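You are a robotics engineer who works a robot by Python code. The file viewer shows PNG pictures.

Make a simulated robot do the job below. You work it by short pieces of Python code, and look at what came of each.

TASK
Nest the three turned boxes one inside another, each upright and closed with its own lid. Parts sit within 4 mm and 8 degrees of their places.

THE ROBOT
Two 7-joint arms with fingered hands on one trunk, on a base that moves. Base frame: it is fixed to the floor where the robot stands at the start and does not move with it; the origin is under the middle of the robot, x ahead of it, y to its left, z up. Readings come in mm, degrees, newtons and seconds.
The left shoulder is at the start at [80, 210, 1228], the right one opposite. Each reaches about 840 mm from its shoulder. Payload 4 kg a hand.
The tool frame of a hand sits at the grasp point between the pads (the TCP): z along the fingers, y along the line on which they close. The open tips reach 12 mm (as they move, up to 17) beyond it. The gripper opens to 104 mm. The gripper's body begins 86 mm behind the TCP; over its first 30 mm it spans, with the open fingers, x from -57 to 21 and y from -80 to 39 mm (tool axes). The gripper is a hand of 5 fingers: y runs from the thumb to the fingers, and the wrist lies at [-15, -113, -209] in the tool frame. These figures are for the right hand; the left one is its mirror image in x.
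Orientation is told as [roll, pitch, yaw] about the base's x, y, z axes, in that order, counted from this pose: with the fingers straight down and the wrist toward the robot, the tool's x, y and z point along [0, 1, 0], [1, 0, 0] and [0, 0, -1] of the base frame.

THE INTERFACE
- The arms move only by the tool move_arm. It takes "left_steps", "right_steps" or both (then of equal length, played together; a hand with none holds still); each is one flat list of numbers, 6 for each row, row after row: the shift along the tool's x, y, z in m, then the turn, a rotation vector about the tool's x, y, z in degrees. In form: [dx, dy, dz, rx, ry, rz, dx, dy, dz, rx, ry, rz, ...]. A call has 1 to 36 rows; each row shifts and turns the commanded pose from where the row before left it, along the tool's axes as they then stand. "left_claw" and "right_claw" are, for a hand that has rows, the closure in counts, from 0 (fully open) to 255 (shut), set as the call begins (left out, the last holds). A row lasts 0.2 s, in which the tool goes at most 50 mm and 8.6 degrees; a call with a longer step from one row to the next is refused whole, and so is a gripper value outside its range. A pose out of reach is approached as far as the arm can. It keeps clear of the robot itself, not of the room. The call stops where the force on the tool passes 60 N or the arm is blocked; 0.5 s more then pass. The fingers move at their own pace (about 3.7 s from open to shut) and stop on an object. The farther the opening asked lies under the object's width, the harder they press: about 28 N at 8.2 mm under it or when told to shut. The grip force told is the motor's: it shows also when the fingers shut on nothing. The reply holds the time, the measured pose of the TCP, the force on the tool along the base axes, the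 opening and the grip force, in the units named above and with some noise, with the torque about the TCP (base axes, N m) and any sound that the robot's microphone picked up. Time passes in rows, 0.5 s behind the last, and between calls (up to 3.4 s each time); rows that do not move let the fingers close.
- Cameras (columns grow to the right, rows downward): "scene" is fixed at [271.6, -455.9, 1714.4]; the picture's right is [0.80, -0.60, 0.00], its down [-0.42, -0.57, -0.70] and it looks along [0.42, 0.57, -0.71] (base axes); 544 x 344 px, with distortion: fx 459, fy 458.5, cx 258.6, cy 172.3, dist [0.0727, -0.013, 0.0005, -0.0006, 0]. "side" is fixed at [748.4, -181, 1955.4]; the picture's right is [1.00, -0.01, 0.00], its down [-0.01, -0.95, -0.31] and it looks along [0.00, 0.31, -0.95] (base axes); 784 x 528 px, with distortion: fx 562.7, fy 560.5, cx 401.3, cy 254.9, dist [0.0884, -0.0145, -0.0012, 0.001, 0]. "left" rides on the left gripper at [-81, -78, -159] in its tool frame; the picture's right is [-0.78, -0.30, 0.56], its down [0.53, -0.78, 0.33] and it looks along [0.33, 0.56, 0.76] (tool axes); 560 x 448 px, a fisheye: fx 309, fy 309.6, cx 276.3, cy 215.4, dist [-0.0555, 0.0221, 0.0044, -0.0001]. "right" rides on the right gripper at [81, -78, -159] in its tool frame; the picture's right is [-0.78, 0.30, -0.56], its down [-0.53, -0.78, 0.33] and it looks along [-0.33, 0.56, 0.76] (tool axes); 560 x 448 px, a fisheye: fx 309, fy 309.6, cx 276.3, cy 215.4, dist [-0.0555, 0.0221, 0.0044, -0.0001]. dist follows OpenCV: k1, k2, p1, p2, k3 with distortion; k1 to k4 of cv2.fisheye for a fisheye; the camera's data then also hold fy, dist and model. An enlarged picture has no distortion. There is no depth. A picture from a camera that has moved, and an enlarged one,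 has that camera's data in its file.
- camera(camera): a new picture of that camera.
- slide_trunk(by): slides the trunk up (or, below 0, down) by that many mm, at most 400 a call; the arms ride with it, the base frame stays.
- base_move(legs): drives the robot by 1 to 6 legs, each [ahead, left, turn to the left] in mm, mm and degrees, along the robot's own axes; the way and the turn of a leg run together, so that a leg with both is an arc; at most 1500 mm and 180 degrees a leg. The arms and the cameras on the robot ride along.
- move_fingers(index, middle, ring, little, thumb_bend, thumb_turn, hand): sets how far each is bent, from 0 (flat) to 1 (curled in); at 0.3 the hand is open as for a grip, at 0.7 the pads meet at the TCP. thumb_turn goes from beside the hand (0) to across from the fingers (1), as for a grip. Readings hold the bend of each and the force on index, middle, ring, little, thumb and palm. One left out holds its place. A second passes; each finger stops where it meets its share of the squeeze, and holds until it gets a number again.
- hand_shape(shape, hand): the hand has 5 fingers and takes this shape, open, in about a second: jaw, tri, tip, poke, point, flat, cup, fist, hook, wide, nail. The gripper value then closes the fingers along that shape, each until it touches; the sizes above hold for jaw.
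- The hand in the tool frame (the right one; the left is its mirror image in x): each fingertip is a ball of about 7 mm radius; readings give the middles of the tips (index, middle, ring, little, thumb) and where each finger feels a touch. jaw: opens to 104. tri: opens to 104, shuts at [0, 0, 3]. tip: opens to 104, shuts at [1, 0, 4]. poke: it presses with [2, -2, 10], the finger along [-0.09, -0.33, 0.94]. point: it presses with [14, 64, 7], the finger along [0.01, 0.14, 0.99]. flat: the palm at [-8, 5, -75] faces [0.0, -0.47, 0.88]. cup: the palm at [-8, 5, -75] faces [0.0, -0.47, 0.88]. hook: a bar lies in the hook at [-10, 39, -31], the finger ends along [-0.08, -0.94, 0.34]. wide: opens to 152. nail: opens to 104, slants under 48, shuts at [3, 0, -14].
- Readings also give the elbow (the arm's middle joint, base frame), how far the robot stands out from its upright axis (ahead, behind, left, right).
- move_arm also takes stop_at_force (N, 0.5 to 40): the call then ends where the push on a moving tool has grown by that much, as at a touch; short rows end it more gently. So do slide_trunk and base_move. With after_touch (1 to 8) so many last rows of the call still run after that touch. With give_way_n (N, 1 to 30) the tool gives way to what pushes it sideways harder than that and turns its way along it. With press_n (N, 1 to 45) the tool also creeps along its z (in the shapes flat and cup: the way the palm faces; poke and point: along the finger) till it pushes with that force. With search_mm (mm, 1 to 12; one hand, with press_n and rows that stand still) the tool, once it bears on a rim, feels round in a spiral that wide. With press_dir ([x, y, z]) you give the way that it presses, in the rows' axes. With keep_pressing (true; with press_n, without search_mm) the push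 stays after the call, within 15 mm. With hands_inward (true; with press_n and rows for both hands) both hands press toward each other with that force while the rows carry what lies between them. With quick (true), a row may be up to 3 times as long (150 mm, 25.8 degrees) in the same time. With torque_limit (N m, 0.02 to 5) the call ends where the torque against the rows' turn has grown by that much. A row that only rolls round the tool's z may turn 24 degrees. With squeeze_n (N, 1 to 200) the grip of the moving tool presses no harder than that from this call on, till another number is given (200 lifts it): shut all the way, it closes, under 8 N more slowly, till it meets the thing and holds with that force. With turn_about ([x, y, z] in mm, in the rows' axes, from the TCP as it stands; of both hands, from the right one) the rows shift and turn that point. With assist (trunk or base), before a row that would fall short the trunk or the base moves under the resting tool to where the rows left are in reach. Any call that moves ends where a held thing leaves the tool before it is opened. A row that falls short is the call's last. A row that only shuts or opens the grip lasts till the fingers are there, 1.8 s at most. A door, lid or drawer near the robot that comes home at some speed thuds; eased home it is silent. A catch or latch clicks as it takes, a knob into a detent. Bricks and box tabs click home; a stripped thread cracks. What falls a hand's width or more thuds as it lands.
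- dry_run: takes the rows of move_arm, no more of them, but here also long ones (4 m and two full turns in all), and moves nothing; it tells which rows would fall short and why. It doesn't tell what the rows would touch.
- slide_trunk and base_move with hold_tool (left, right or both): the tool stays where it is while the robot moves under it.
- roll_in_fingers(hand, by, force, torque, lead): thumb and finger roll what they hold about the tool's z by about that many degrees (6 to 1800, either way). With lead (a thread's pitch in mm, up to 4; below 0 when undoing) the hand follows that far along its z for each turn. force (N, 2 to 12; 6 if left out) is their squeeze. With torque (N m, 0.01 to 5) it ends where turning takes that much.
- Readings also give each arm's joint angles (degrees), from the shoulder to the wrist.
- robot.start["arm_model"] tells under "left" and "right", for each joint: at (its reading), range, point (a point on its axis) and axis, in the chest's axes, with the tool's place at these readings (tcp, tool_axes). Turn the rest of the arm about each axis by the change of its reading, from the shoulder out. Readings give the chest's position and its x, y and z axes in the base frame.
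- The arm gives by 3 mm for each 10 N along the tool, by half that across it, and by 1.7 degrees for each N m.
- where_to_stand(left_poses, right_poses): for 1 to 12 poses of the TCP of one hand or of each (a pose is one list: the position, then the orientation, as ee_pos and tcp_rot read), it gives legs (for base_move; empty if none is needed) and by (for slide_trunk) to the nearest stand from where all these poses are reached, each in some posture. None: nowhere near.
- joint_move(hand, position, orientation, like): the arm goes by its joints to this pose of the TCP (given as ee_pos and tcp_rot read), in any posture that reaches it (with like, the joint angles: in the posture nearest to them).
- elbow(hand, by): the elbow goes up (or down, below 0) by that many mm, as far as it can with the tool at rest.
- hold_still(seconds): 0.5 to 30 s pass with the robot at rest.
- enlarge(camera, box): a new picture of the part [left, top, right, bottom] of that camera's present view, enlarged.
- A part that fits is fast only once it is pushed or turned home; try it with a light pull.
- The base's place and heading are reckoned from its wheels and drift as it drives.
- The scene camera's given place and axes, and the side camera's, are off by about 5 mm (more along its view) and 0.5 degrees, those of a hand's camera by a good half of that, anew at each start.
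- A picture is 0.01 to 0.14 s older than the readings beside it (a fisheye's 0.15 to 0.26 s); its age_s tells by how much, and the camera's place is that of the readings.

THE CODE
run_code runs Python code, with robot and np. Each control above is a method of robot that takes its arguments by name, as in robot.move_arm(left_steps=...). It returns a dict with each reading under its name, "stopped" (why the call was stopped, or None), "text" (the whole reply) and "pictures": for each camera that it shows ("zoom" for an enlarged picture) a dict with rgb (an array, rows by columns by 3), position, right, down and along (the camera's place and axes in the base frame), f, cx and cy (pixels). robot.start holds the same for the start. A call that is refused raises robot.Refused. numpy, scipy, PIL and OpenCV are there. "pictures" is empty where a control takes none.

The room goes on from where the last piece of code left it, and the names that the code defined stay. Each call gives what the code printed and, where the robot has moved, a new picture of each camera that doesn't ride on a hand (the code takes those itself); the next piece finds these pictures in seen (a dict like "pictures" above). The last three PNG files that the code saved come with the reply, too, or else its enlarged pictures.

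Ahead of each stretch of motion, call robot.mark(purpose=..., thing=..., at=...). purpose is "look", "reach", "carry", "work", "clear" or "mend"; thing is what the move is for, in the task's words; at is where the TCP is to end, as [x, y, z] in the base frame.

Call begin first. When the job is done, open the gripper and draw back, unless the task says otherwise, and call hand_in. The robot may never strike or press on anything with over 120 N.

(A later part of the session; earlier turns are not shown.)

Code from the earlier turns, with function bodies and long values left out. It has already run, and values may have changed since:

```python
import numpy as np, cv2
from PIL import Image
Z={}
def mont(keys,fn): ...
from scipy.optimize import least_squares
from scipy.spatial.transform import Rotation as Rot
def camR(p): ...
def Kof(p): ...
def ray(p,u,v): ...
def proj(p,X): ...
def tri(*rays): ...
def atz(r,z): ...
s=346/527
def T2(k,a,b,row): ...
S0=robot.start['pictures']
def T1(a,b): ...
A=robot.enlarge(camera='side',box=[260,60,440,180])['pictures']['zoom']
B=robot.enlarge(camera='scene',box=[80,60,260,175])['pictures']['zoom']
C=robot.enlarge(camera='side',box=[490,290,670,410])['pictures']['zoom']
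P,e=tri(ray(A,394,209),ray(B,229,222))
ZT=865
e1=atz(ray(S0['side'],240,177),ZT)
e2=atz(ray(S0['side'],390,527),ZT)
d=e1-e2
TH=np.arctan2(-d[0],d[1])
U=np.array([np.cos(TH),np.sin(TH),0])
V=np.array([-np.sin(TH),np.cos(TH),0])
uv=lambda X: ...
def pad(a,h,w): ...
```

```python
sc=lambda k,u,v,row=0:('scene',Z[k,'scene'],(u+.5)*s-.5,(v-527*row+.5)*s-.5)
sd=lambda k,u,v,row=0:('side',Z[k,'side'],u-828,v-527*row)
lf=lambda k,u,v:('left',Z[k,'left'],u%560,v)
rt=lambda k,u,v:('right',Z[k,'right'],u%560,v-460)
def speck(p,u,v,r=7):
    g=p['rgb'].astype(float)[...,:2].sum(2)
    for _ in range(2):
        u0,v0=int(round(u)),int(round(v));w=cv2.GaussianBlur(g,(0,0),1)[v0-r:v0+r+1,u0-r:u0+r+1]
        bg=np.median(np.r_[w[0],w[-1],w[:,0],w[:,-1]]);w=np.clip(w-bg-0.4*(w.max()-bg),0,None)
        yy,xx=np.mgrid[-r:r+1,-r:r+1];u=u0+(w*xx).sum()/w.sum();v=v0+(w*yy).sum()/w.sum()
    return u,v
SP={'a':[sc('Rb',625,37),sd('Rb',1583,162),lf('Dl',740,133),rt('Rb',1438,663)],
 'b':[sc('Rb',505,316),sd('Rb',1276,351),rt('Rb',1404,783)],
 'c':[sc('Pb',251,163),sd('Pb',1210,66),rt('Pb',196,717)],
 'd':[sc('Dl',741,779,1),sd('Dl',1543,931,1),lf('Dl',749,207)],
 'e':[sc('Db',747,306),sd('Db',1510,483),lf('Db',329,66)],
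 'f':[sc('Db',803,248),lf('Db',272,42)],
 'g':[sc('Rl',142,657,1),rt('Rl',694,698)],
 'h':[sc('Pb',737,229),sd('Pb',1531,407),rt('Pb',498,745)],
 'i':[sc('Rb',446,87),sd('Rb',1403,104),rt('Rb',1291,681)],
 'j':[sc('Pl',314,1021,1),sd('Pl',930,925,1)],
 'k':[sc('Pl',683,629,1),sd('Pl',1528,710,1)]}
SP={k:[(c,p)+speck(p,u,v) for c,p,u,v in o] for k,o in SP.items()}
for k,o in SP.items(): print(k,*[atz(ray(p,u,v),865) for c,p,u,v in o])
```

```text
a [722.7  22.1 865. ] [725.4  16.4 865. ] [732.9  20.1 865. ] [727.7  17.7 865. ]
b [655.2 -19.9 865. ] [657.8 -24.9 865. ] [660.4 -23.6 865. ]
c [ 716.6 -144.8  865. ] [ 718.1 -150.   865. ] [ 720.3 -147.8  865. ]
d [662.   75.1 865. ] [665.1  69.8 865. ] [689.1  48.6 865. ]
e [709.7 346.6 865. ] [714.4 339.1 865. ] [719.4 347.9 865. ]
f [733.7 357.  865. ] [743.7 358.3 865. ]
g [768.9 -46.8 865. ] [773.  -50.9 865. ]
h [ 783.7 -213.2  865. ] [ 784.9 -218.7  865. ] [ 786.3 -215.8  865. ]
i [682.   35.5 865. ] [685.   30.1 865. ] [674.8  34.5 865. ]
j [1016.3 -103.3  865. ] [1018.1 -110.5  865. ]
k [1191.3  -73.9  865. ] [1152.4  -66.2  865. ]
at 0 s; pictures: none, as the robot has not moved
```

```python
SP['d']=SP['d'][:2];SP['i']=SP['i'][:2];SP.pop('k')
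def corr(p,c):
    q=dict(p);R=camR(p)@Rot.from_rotvec(np.radians(c[3:])).as_matrix().T
    q['position']=np.array(p['position'])+c[:3];q['right'],q['down'],q['along']=R;return q
cams=['scene','side','left','right'];keys=list(SP)
def res(x):
    cc=dict(zip(cams,x[:24].reshape(4,6)));zt=x[24];P=x[25:].reshape(-1,2);r=[]
    for k,xy in zip(keys,P):
        for c,p,u,v in SP[k]: r+=list((proj(corr(p,cc[c]),[*xy,zt])[0]-[u,v])/0.7)
    for c in cams: r+=list(cc[c]/(np.array([4,4,4,.35,.35,.35])*(1 if c in('scene','side') else .55)))
    return np.array(r)
x0=np.r_[np.zeros(24),865,np.concatenate([atz(ray(*SP[k][0][1:]),865)[:2] for k in keys])]
sol=least_squares(res,x0);CC=dict(zip(cams,sol.x[:24].reshape(4,6)));ZT=sol.x[24]
np.set_printoptions(precision=2)
print(CC,ZT,np.abs(sol.fun).max(), np.sqrt(np.diag(np.linalg.inv(sol.jac.T@sol.jac)))[24:27])
SPW={k:np.r_[xy,ZT] for k,xy in zip(keys,sol.x[25:].reshape(-1,2))}
ZC={k:corr(p,CC[k[1]]) for k,p in Z.items()}
def T3(k,a,b,row): return tri(ray(ZC[k,'scene'],(a[0]+.5)*s-.5,(a[1]-527*row+.5)*s-.5),ray(ZC[k,'side'],b[0]-828,b[1]-527*row))
POS={}
for k,a,b,row in [('Db',(396,216),(1214,229),0),('Dl',(403,723),(1210,766),1),('Pb',(424,227),(1219,263),0),('Pl',(427,750),(1238,790),1),('Rb',(416,229),(1220,257),0),('Rl',(424,757),(1225,790),1)]:
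    X,e=T3(k,a,b,row);POS[k]=np.r_[X[:2],ZT];print(k,X,X[2]-ZT,e[0])
def circ(c,r,h,ax=None,ang=None):
    ang=np.linspace(0,2*np.pi,72,endpoint=False) if ang is None else ang
    P=np.c_[r*np.cos(ang),r*np.sin(ang),np.full(len(ang),h)]
    if ax is not None: P=P@ax.T
    return P+c
MOD={'Db':[(24.3,31),(26.2,30),(29,24),(29,1),(24.3,3)],'Dl':[(29,0),(29,40),(16,45)],
'Pb':[(17.9,28),(19.9,27),(22.8,21),(22.8,1),(17.9,3)],'Pl':[(22.8,0),(22.8,30),(12.5,34)],
'Rb':[(11.5,21),(13.5,20),(16.6,15),(16.6,1),(11.5,3)],'Rl':[(16.6,0),(16.6,22),(8,26)]}
def over(p,items,sc_=2,crop=None):
    im=cv2.resize(p['rgb'],None,fx=sc_,fy=sc_,interpolation=cv2.INTER_CUBIC)
    im=(255*(im/255.)**0.7).astype(np.uint8)
    cols=[(0,255,0),(0,255,255),(255,255,0),(255,0,255),(80,160,255),(255,255,255)];al=[]
    for i,P in enumerate(items):
        q=(proj(p,P)+.5)*sc_-.5;al.append(q)
        for u,v in q:
            if abs(u)<1e4 and abs(v)<1e4: cv2.circle(im,(int(round(u*16)),int(round(v*16))),16,cols[i%6],-1,cv2.LINE_AA,4)
    if crop:
        al=np.vstack(al);c=(al.min(0)+al.max(0))/2;u0=int(max(0,c[0]-crop/2));v0=int(max(0,c[1]-crop/2))
        im=pad(im[v0:v0+crop,u0:u0+crop],crop,crop)
    return im
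def showmod(ks,fn):
    Image.fromarray(np.vstack([np.hstack([over(ZC[k,c],[circ(POS[k],r,h) for r,h in MOD[k]],3 if c=='scene' else 2,680) for c in('scene','side')]) for k in ks])).save(fn)
showmod(['Db','Dl'],'D.png');showmod(['Pb','Pl'],'P.png');showmod(['Rb','Rl'],'R.png')
```

```text
{'scene': array([ 1.41,  1.38,  0.47, -0.06, -0.08, -0.24]), 'side': array([ 1.26, -0.96,  2.58,  0.31, -0.16,  0.16]), 'left': array([ 0.59, -0.57, -3.4 ,  0.17,  0.15, -0.07]), 'right': array([-1.4 ,  0.45,  2.48, -0.05, -0.01,  0.15])} 862.3045202763872 1.545411887092183 [2.78 2.24 1.72]
Db [646.49 399.41 895.07] 32.76190034596584 0.3315663599022842
Dl [597.55 102.68 908.38] 46.07070272009719 0.0819897053242151
Pb [ 724.97 -184.77  888.89] 26.589329563002252 0.06725992981821109
Pl [1083.65  -79.01  893.8 ] 31.491364681403525 0.3703649898474327
Rb [650.03  -1.68 883.12] 20.813640168662005 0.02037313396587968
Rl [ 790.2  -112.67  887.05] 24.74098498577814 0.0437126516395242
at 0 s; pictures: D.png, P.png, R.png
```

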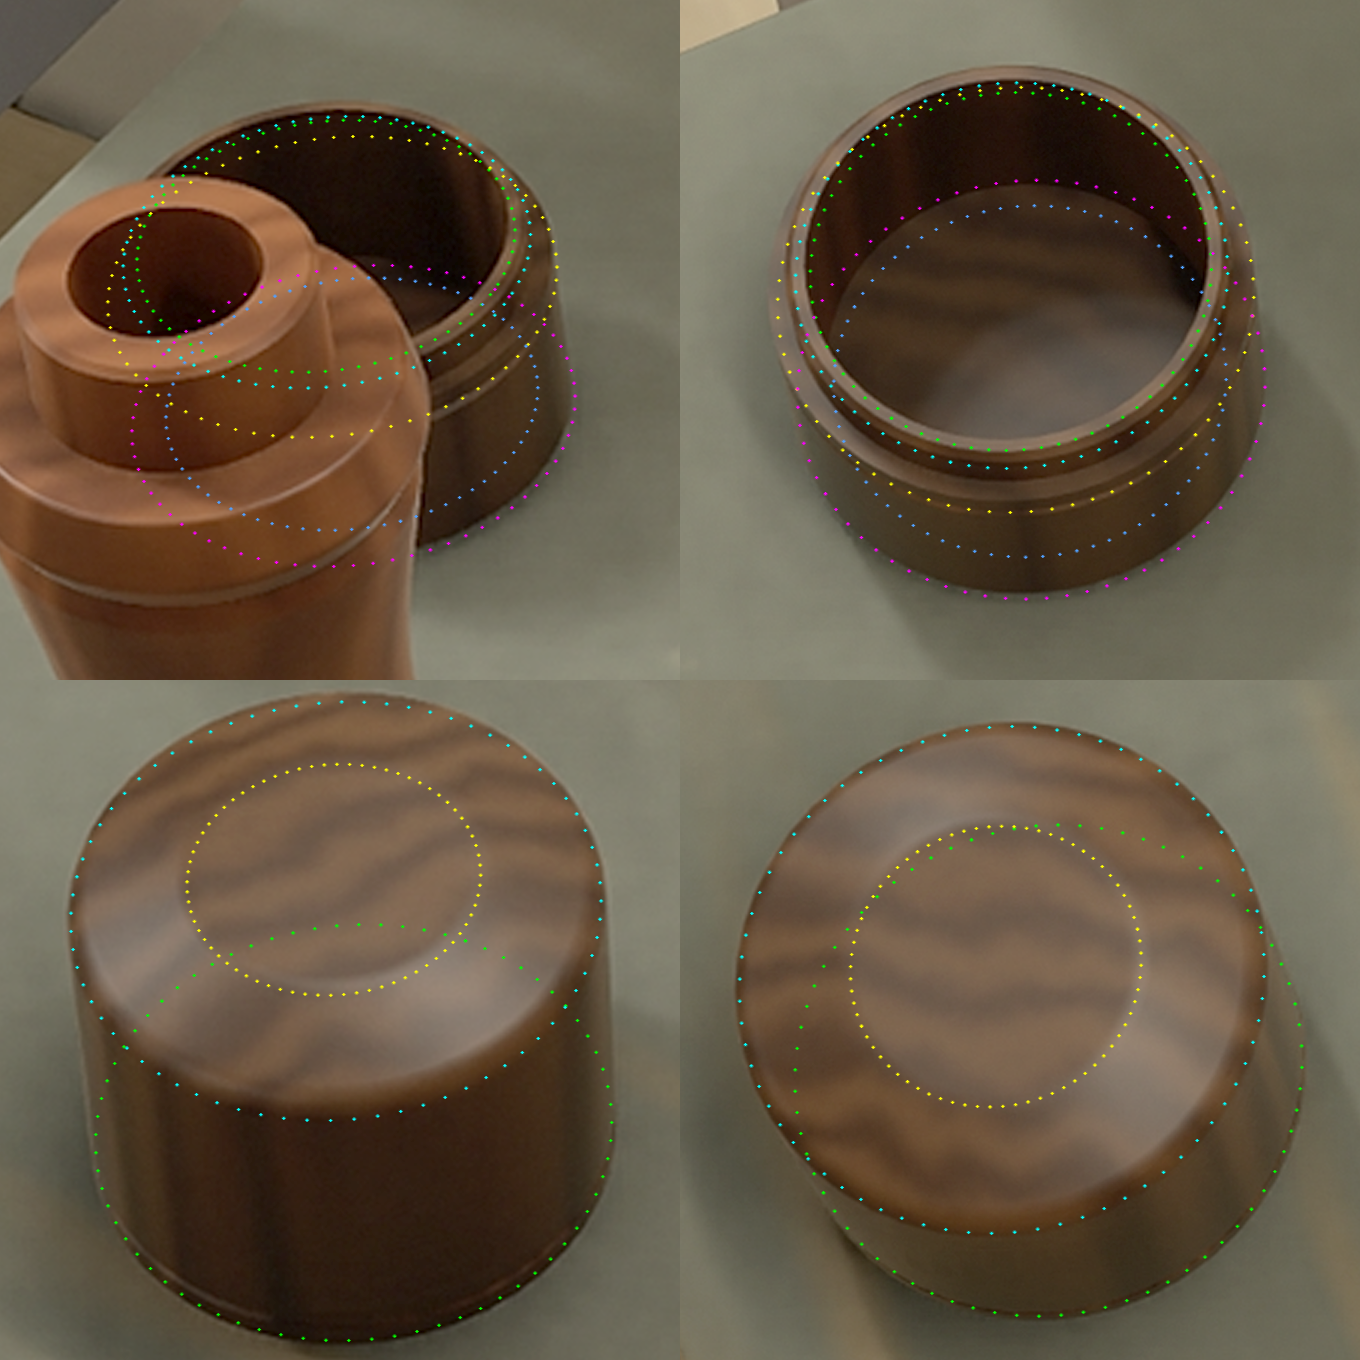

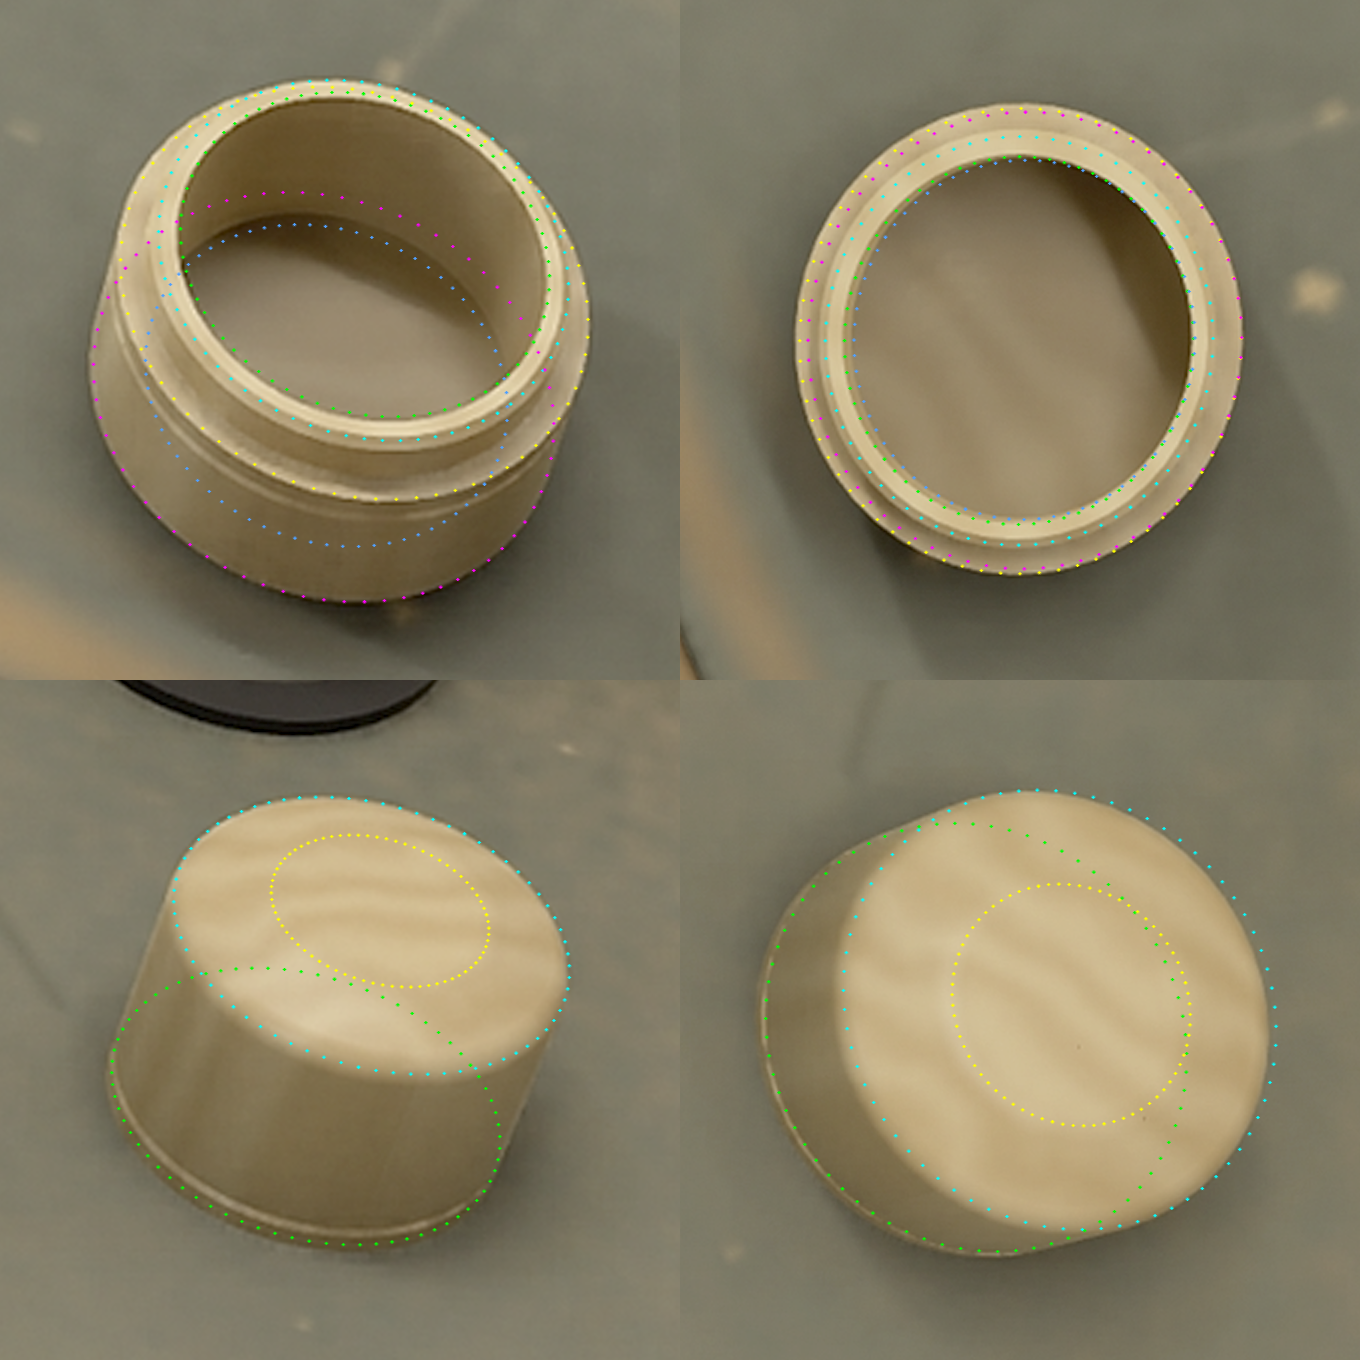

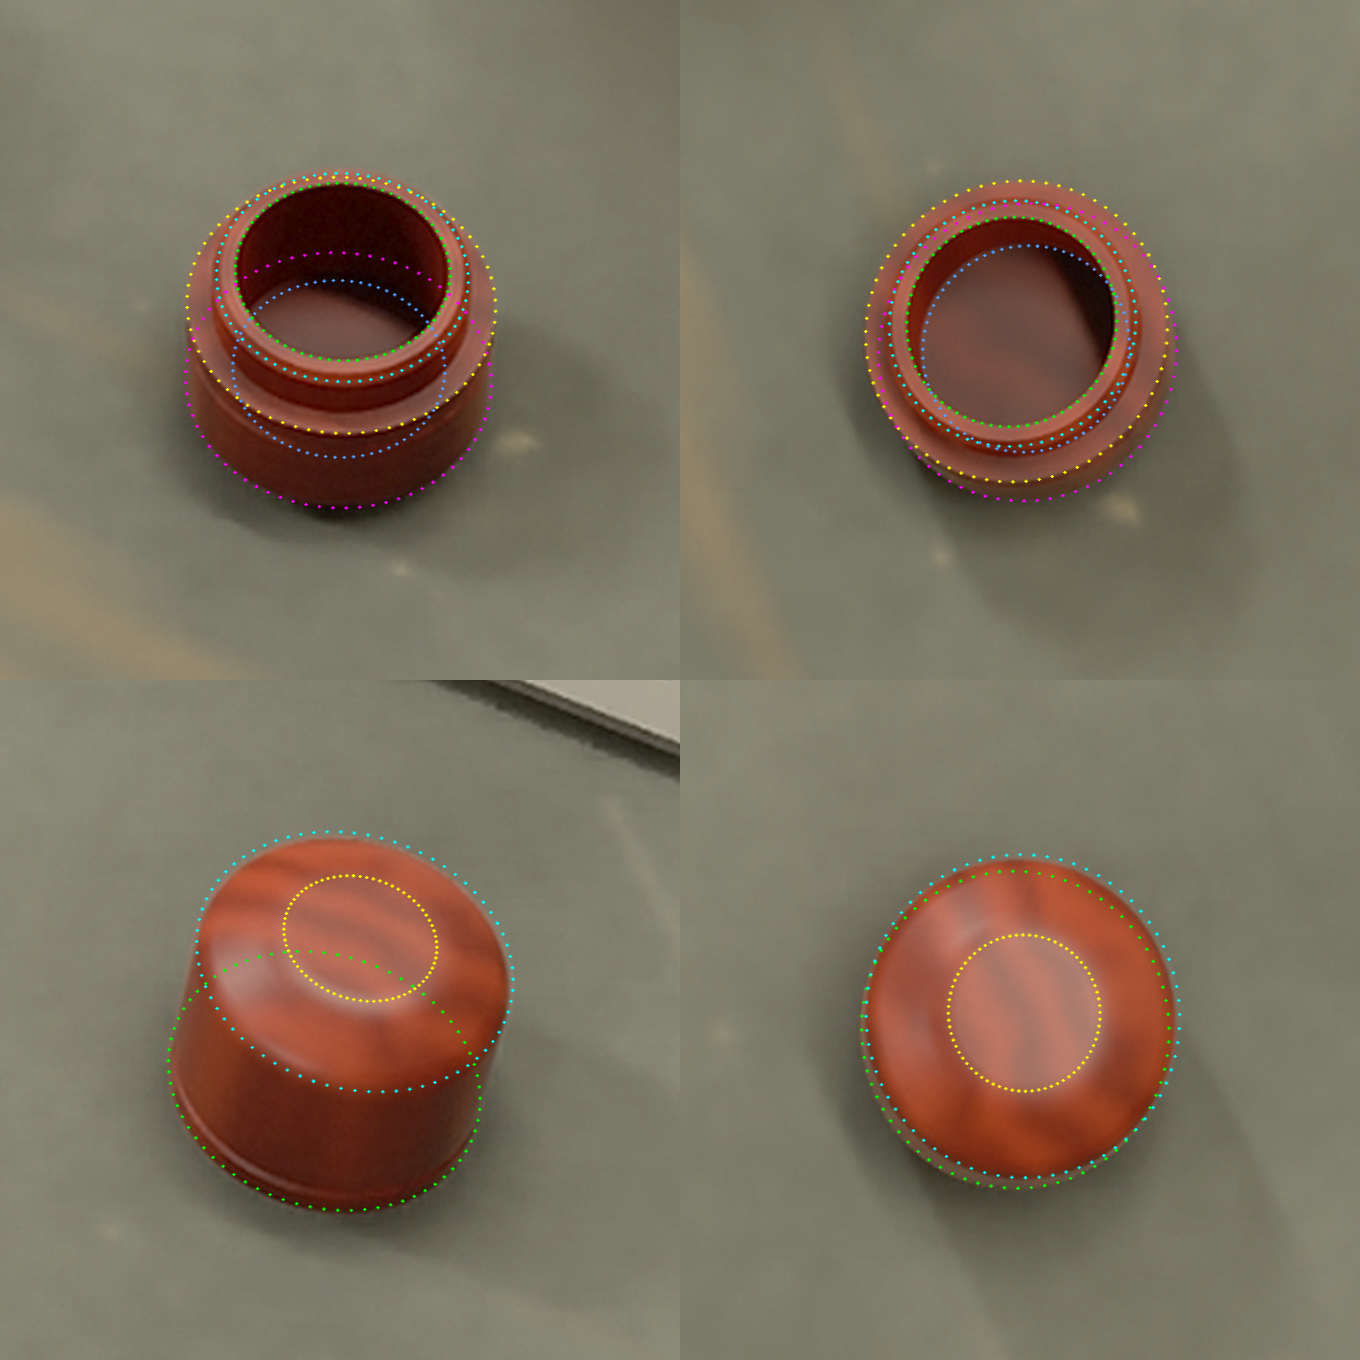

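```python
MOD={'Db':[(24.5,33),(26.6,32),(29.5,27),(29.5,1.2),(24.5,6)],'Dl':[(29.5,0),(29.2,41),(16,46)],
'Pb':[(18,27),(20.1,26),(23.1,21),(23.1,1.2),(18,4.5)],'Pl':[(23.1,0),(22.8,30.5),(12.5,34)],
'Rb':[(11.5,21),(13.6,20),(16.6,15),(16.6,1.2),(11.5,3)],'Rl':[(16.6,0),(16.3,21.5),(8,25)]}
POS['Pl'][0]-=.5
for k in POS: print(k,uv(POS[k]))
R0=np.array([[0,1,0],[1,0,0],[0,0,-1.]]).T
def Rof(rpy): return Rot.from_euler('xyz',rpy,degrees=True).as_matrix()@R0
AM=robot.start['arm_model']['right']
def fk(q,m=AM):
    R=np.eye(3);t=np.zeros(3);pts=[]
    for i in range(7):
        p=np.array(m['point'][i]);a=np.array(m['axis'][i]);pts.append(R@p+t)
        Ri=Rot.from_rotvec(a/np.linalg.norm(a)*np.radians(q[i]-m['at'][i])).as_matrix()
        t=t+R@(p-Ri@p);R=R@Ri
    return R@np.array(m['tcp'])+t,R@np.array(m['tool_axes']).T,pts
rg=np.array(AM['range'])
def ik(X,yaw,stand,q0=None):
    u0,v0,phi,dz=stand;c=U*u0+V*v0+[0,0,1228+dz];Rz=Rot.from_euler('z',np.degrees(TH)+phi,degrees=True).as_matrix()
    Xc=Rz.T@(X-c);Rc=Rz.T@Rof([0,0,yaw]);q0=np.array(AM['at']) if q0 is None else q0
    def f(q):
        p,R,_=fk(q);n=(q-rg.mean(1))/(np.ptp(rg,axis=1)/2)
        return np.r_[p-Xc,200*Rot.from_matrix(R@Rc.T).as_rotvec(),n**3*2,(q-q0)*.005]
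    r=least_squares(f,q0,bounds=(rg[:,0],rg[:,1]));return r.x,np.linalg.norm(r.fun[:6]),uv(Rz@fk(r.x)[2][3]+c)
for st in [(260,-345,0,0),(260,-345,0,80),(255,-400,10,40),(230,-420,15,40)]:
    print(st)
    for k,th,h in[('Rl',42,25),('Rb',42,40),('Pb',42,45),('Pb',42,110),('Pl',42,30),('Pl',42,100)]:
        q,e,el=ik(POS[k]+[0,0,h],25+th,st);print('  ',k,th,h,np.round(q),round(e,1),np.round(el))
poses=[list(POS[k]+[0,0,h])+[0,0,67] for k,h in[('Rl',25),('Rb',40),('Pb',45),('Pb',110),('Pl',30),('Pl',100)]]
print(robot.where_to_stand(right_poses=[[float(a) for a in p] for p in poses])['text'])
```

```text
Db [754.84  87.67 862.3 ]
Dl [ 584.72 -160.34  862.3 ]
Pb [ 578.26 -474.69  862.3 ]
Pl [ 947.5  -530.76  862.3 ]
Rb [ 588.01 -277.1   862.3 ]
Rl [ 667.91 -437.05  862.3 ]
(260, -345, 0, 0)
   Rl 42 25 [ 48.  10. -60. 115.  25. -86. -22.] 0.0 [ 354. -599.  931.]
   Rb 42 40 [  8.  15. -62. 116.   4. -87.  17.] 0.0 [ 403. -582.  936.]
   Pb 42 45 [-30. -12.  29. 133.  28. -91. -30.] 0.0 [ 263. -588.  939.]
   Pb 42 110 [  75.   71. -100.  139.   55.  -63.   25.] 0.0 [ 391. -836. 1136.]
   Pl 42 30 [ 20.  62. -42.  38.  60. -63. -42.] 0.0 [ 576. -655. 1075.]
   Pl 42 100 [ 23.  69. -49.  44.  66. -69. -35.] 0.0 [ 585. -676. 1109.]
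(260, -345, 0, 80)
   Rl 42 25 [ 27.  -2. -33. 105.  21. -73. -37.] 0.0 [ 307. -552. 1009.]
   Rb 42 40 [  6.  -1. -52. 107.  -4. -69.   5.] 0.0 [ 320. -569. 1008.]
   Pb 42 45 [ -4. -20.   5. 122.  26. -74. -43.] 0.0 [ 215. -562. 1034.]
   Pb 42 110 [-25. -15.  23. 132.  28. -87. -32.] 0.0 [ 250. -587. 1022.]
   Pl 42 30 [ 13.  58. -29.  25.  55. -55. -55.] 0.0 [ 574. -620. 1135.]
   Pl 42 100 [ 19.  61. -41.  37.  60. -62. -44.] 0.0 [ 575. -651. 1151.]
(255, -400, 10, 40)
   Rl 42 25 [ 25.  -4. -31. 114.  14. -78. -26.] 0.0 [ 330. -594.  970.]
   Rb 42 40 [ -1.   8. -51. 109.  -6. -80.  20.] 0.0 [ 400. -603.  969.]
   Pb 42 45 [ -3. -24.  -0. 132.  17. -76. -28.] 0.0 [ 234. -625. 1001.]
   Pb 42 110 [-17. -13.  13. 141.  18. -94. -19.] 0.0 [ 292. -628.  979.]
   Pl 42 30 [ 30.  54. -45.  48.  55. -60. -36.] 0.0 [ 582. -688. 1079.]
   Pl 42 100 [ 35.  61. -53.  54.  61. -65. -28.] 0.0 [ 595. -715. 1113.]
(230, -420, 15, 40)
   Rl 42 25 [ 30.  -1. -33. 112.  14. -77. -23.] 0.0 [ 335. -607.  969.]
   Rb 42 40 [  2.  11. -49. 107.  -5. -80.  22.] 0.0 [ 407. -608.  971.]
   Pb 42 45 [  3. -21.  -3. 131.  15. -77. -26.] 0.0 [ 238. -631.  994.]
   Pb 42 110 [ -1.  -9.  -0. 139.  15. -95. -20.] 0.0 [ 293. -622.  975.]
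   Pl 42 30 [ 32.  55. -42.  44.  54. -59. -37.] 0.0 [ 581. -685. 1082.]
   Pl 42 100 [ 37.  62. -50.  51.  60. -65. -29.] 0.0 [ 593. -712. 1114.]
legs: [[525.0, 0.0, 0.0]]
by: 100.0
at 0 s; pictures: scene, side
```

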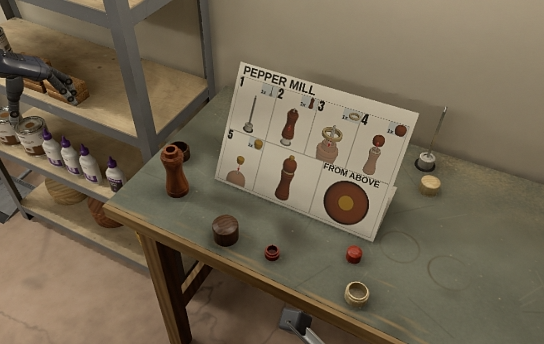

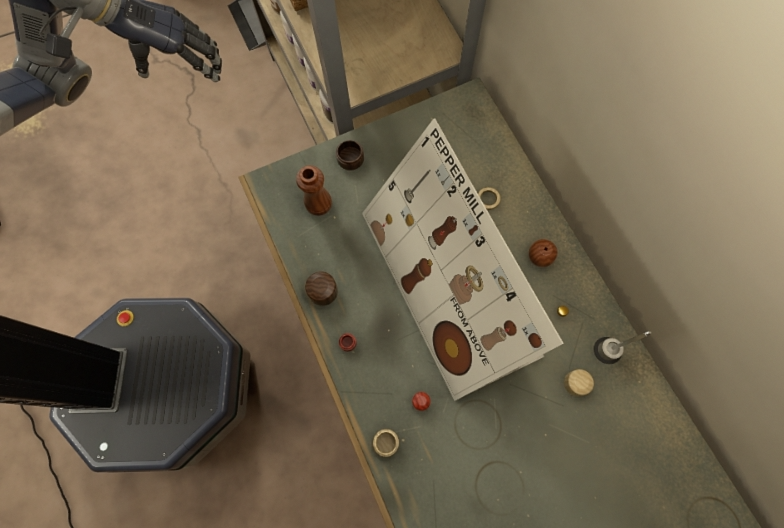

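```python
c=(U*245+V*-335)[:2];h=TH/2
leg=np.array([[np.cos(h),np.sin(h)],[-np.sin(h),np.cos(h)]])@c/(np.sin(h)/h)
endR=U*(245+526)+V*(-335-378)+[0,0,1087]
robot.mark(purpose='reach',thing='lid of the small box',at=[float(a) for a in endR])
last=robot.base_move(legs=[[float(leg[0]),float(leg[1]),25.0]])
print(c,leg);print(last['text'])
```

```text
[ 363.92 -199.54] [ 314.41 -276.  ]
clock: 3.2
left_ee_pos: [541.1, 339.8, 1124.7]
left_tcp_rot: [-0.1, 0.2, 24.2]
left_contact_force: [-0.9, -1.2, 0.6]
left_wrist_torque: [0.01, -0.03, 0.0]
left_opening: 104.0
left_grip_force: 0.1
left_shape: jaw
left_bend: [0.3, 0.3, 0.3, 0.3, 0.3, 0.97]
left_finger forces: [0.1, 0.0, 0.0, 0.0, 0.0, 0.0]
left_fingertips: [[-6.3, 57.6, 3.4], [10.7, 59.4, 4.3], [28.1, 59.8, 0.6], [43.1, 56.9, -18.9], [0.2, -58.9, 1.9]]
left_joint angles: [75.6, 60.9, -29.2, 110.7, 64.2, -115.4, 1.8]
left_elbow: [302.1, 274.8, 1067.5]
right_ee_pos: [1000.7, -326.6, 1086.5]
right_tcp_rot: [-0.1, 0.1, 24.3]
right_contact_force: [0.8, -0.8, -0.6]
right_wrist_torque: [0.0, -0.02, -0.02]
right_opening: 103.7
right_grip_force: 0.0
right_shape: jaw
right_bend: [0.3, 0.3, 0.3, 0.3, 0.3, 0.97]
right_finger forces: [0.0, 0.0, 0.0, 0.0, 0.0, 0.0]
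right_fingertips: [[5.4, 58.0, 3.2], [-11.4, 58.8, 3.7], [-28.2, 58.5, -0.2], [-43.1, 56.3, -20.0], [-0.5, -59.2, 1.8]]
right_joint angles: [49.2, 58.2, -27.9, 92.9, 39.9, -104.0, -0.8]
right_elbow: [745.9, -468.2, 1052.5]
trunk travel left (down, up): [-603.0, 237.0]
robot x, y, heading: [365.0, -196.6, 24.3]
stands out: [602.0, 270.0, 528.0, 466.0]
chest position: [369.2, -196.8, 1227.7]
chest axes: [[0.9116, 0.4111, -0.0021], [-0.4111, 0.9116, -0.0001], [0.0018, 0.0009, 1.0]]
at 3 s; pictures: scene, side
```

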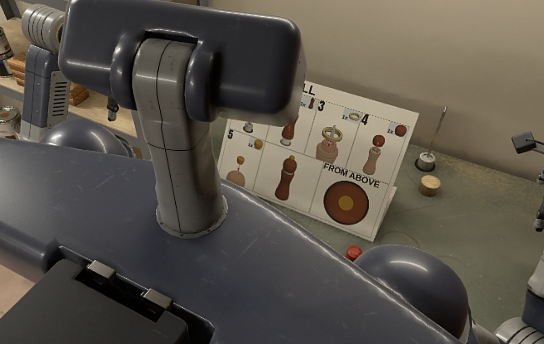

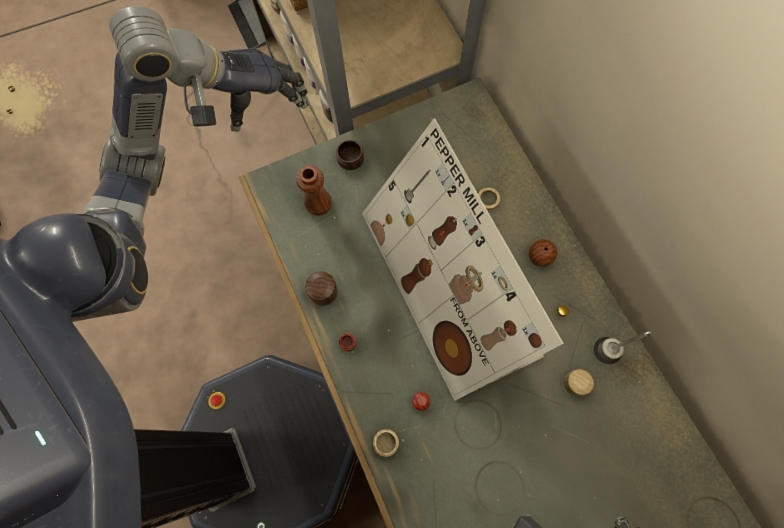

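```python
robot.mark(purpose='reach',thing='lid of the small box',at=[790.,-113.,887.])
last=robot.hand_shape(shape='tri',hand='right')
def rep(r,h):
    print('t',r['clock'],'stopped',r['stopped'])
    for l in r['text'].split('\n'):
        if l.startswith(h) or not l.startswith(('left','right','clock','trunk','robot','stands','chest')): print(' ',l)
rep(last,'right')
H1=robot.camera(camera='right')['pictures']['right'];L1=robot.camera(camera='left')['pictures']['left']
allc=lambda ks:[np.vstack([circ(POS[k],r,h)[::4] for r,h in MOD[k][:1]]) for k in ks]
Image.fromarray(np.hstack([over(corr(L1,CC['left']),allc(['Db','Dl','Rb']),1.6),over(corr(H1,CC['right']),allc(['Rl','Pb','Pl']),1.6)])).save('h.png')
```

```text
t 4.1 stopped None
  right_ee_pos: [1000.8, -326.4, 1086.3]
  right_tcp_rot: [0.0, 0.2, 24.2]
  right_contact_force: [0.5, -0.2, 1.2]
  right_wrist_torque: [0.0, 0.0, -0.03]
  right_opening: 102.2
  right_grip_force: 0.1
  right_shape: tri
  right_bend: [0.31, 0.3, 0.92, 0.93, 0.3, 0.97]
  right_finger forces: [0.1, 0.0, 0.0, 0.0, 0.0, 0.1]
  right_fingertips: [[8.2, 57.8, 2.8], [-8.9, 58.9, 3.8], [-25.3, -8.0, -51.6], [-37.0, -9.2, -57.4], [-0.5, -59.2, 1.8]]
  right_joint angles: [49.2, 58.2, -27.9, 92.9, 39.9, -104.0, -0.8]
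  right_elbow: [745.9, -468.2, 1052.5]
at 4 s; pictures: scene, side, h.png
```

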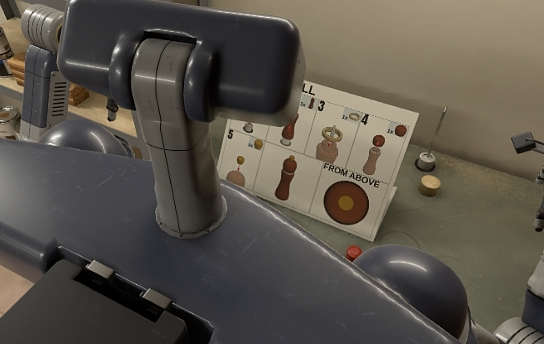

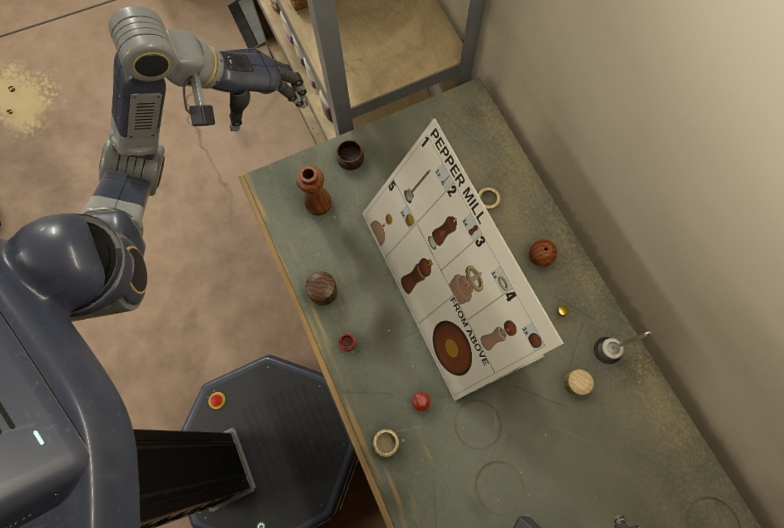

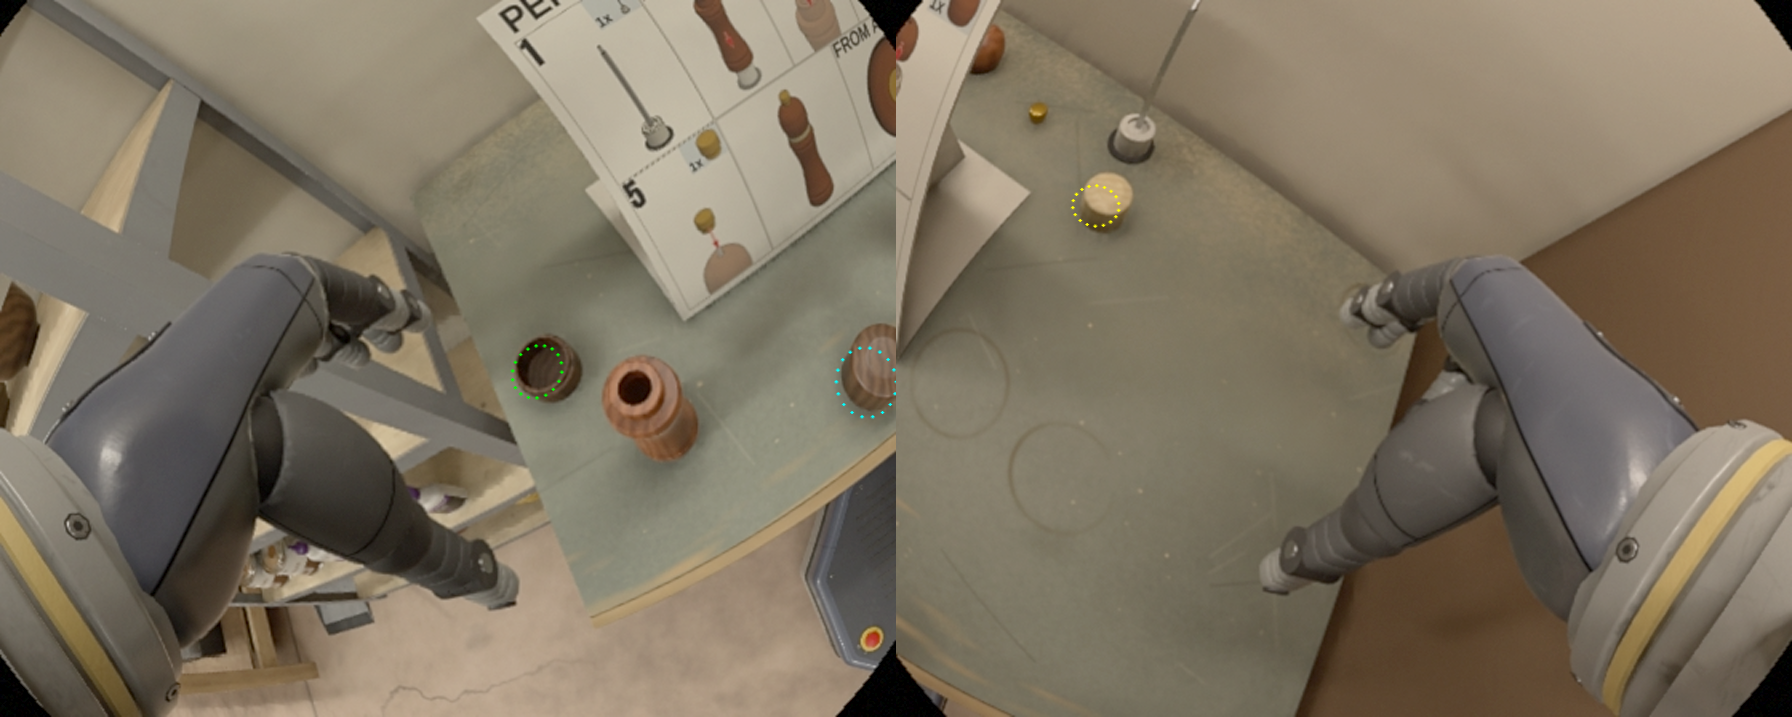

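```python
from scipy.interpolate import PchipInterpolator
ST={}
def upd(r):
    global last
    last=r
    for h in('left','right'):
        if h+'_ee_pos' in r: ST[h]=(np.array(r[h+'_ee_pos'],float),Rof(r[h+'_tcp_rot']))
    return r
upd(last)
def zoomat(cam,X,half,base=None):
    p=base or robot.camera(camera=cam)['pictures'][cam];H,W=p['rgb'].shape[:2]
    u,v=proj(p,X)[0];u=int(np.clip(u,half,W-half));v=int(np.clip(v,half,H-half))
    r=robot.enlarge(camera=cam,box=[u-half,v-half,u+half,v+half]);q=r['pictures']['zoom'];q['reply']={k:x for k,x in r.items() if k!='pictures'};return q
V1={'Pl':zoomat('right',POS['Pl']+[0,0,15],45),'Db':zoomat('left',POS['Db']+[0,0,20],45),'Dl':zoomat('left',POS['Dl']+[0,0,20],45)}
V1['sp']=robot.enlarge(camera='right',box=[0,170,190,360])['pictures']['zoom']
V1['spl']=robot.enlarge(camera='left',box=[400,190,540,330])['pictures']['zoom']
print(V1['Pl']['reply'].keys());print(V1['Pl']['position'],V1['sp']['position'],H1['position'])
def rows_from(start,poses):
    p,R=start;out=[]
    for q,Q in poses:
        out+=list(R.T@(q-p)/1000)+list(np.degrees(Rot.from_matrix(R.T@Q).as_rotvec()));p,R=q,Q
    return [float(a) for a in out]
def path(start,vias,Rend=None,vmax=38,wmax=7,round_=40,nmin=3,rspan=(0,1)):
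    p0,Ra=start;Rb_=Ra if Rend is None else Rend
    W=[p0]+[np.array(v,float) for v in vias];pts=[W[0]]
    for i in range(1,len(W)-1):
        a,b,c=W[i-1:i+2];la=np.linalg.norm(b-a);lc=np.linalg.norm(c-b)
        s0=b+(a-b)/la*min(round_,la*.5);s1=b+(c-b)/lc*min(round_,lc*.5)
        pts+=[(1-t)**2*s0+2*t*(1-t)*b+t*t*s1 for t in np.linspace(0,1,12)]
    pts=np.array(pts+[W[-1]]);S=np.r_[0,np.cumsum(np.linalg.norm(np.diff(pts,axis=0),axis=1)+1e-9)]
    rv=Rot.from_matrix(Ra.T@Rb_).as_rotvec();n=nmin
    while True:
        t=(np.arange(n)+.5)/n;w=np.sin(np.clip(np.minimum(t,1-t)/.3,0,1)*np.pi/2);w/=w.sum();f=np.cumsum(w)
        g=np.clip((f-rspan[0])/(rspan[1]-rspan[0]),0,1)
        if w.max()*S[-1]<=vmax and np.diff(np.r_[0,g]).max()*np.degrees(np.linalg.norm(rv))<=wmax:break
        n+=1
    return [(np.array([np.interp(a*S[-1],S,pts[:,j]) for j in range(3)]),Ra@Rot.from_rotvec(rv*b).as_matrix()) for a,b in zip(f,g)]
def go(h,poses,claw=None,still=0,**kw):
    a={h+'_steps':rows_from(ST[h],poses)+[0.]*6*still}
    if claw is not None:a[h+'_claw']=int(claw)
    r=upd(robot.move_arm(**a,**kw));rep(r,h);return r
up=lambda z:np.array([0,0,z],float)
RR=Rof([0,0,67])
seq=[(POS[k]+up(z),RR) for k,z in[('Rl',75),('Rl',25),('Rl',70),('Rb',70),('Rb',40),('Rb',90),('Pb',90),('Pb',44),('Pb',100)]]+[(U*800+V*-570+up(ZT+100),RR),(POS['Pl']+up(85),RR),(POS['Pl']+up(30),RR),(POS['Pl']+up(85),RR),(POS['Pb']+up(100),RR),(POS['Pb']+up(50),RR)]
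print(robot.dry_run(right_steps=rows_from(ST['right'],seq))['text'])
```

```text
dict_keys(['stopped', 'text', '3.83 times; it has an f, cx and cy of its own'])
[ 898.  -284.7 1246.2] [ 898.  -284.7 1246.2] [ 898.  -284.7 1246.2]
every row is in reach
right fingertips at the last pose, as now bent (base frame): [[740.0, -129.0, 910.0], [756.0, -134.0, 909.0], [745.0, -202.0, 964.0], [756.0, -208.0, 970.0], [702.0, -240.0, 911.0]]
at 4 s; pictures: scene, side, 039_zoom.png, 040_zoom.png, 041_zoom.png
```

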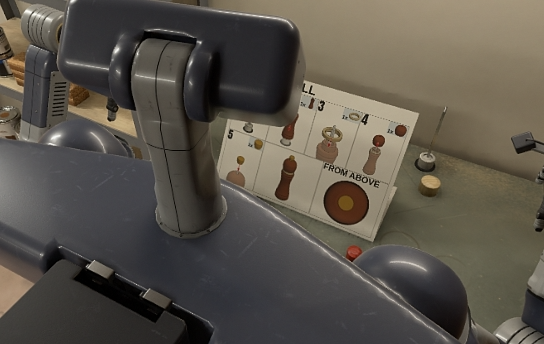

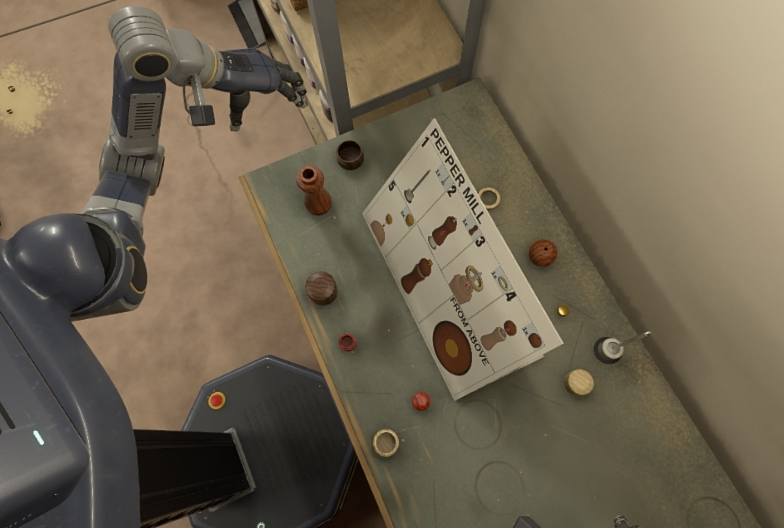

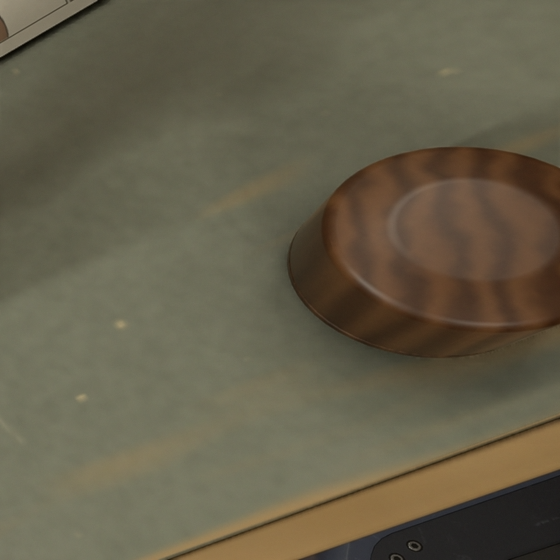

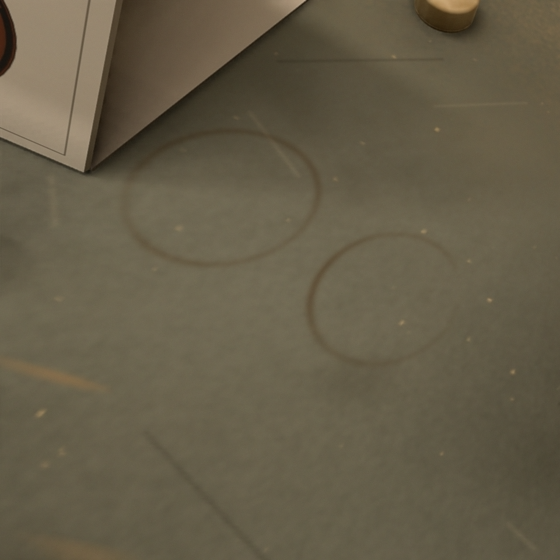

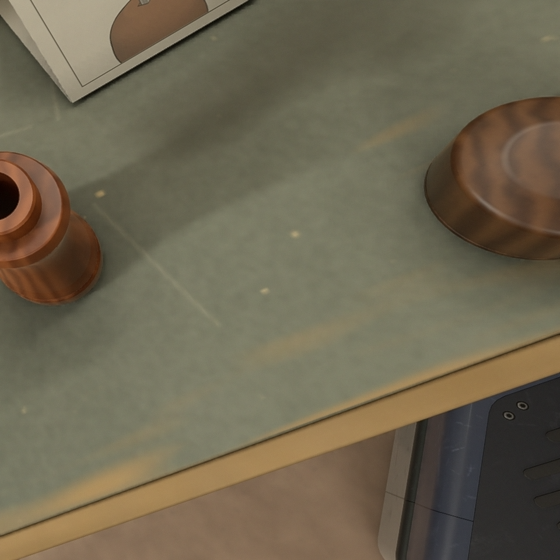

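```python
robot.mark(purpose='reach',thing='lid of the small box',at=[float(a) for a in POS['Rl']+up(25)])
r=go('right',path(ST['right'],[POS['Rl']+up(105)-V*15,POS['Rl']+up(68)],RR),claw=125,still=1)
H2=robot.camera(camera='right')['pictures']['right']
V2={'Rl':zoomat('right',POS['Rl']+up(12),42,H2),'Rb':zoomat('right',POS['Rb']+up(12),42,H2),'Pb':zoomat('right',POS['Pb']+up(15),55,H2)}
V2['sp']=robot.enlarge(camera='right',box=[60,180,320,440])['pictures']['zoom']
a=over(corr(H2,CC['right']),allc(['Rl','Pb','Rb']),2)
Image.fromarray(a).save('h.png')
Image.fromarray(np.vstack([np.hstack([V2['Rl']['rgb'],V2['Rb']['rgb']]),np.hstack([V2['Pb']['rgb'],V2['sp']['rgb']])])).save('z.png')
```

```text
t 7.5 stopped None
  right_ee_pos: [790.4, -113.6, 931.4]
  right_tcp_rot: [-0.2, -0.2, 66.9]
  right_contact_force: [-0.3, 0.1, 0.2]
  right_wrist_torque: [0.02, 0.02, -0.03]
  right_opening: 52.7
  right_grip_force: 0.0
  right_shape: tri
  right_bend: [0.5, 0.5, 0.95, 0.96, 0.5, 1.0]
  right_finger forces: [0.0, 0.0, 0.1, 0.1, 0.1, 0.0]
  right_fingertips: [[8.9, 33.2, 4.3], [-9.3, 33.6, 4.4], [-24.6, -6.3, -54.6], [-36.2, -7.6, -62.2], [-0.3, -33.6, 2.8]]
  right_joint angles: [40.7, 20.9, -53.4, 116.9, 32.1, -91.9, -14.6]
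  right_elbow: [611.7, -400.3, 940.7]
  right joints allow a turn about the tool's z of: [70.0, -190.0]
at 7 s; pictures: scene, side, h.png, z.png
```

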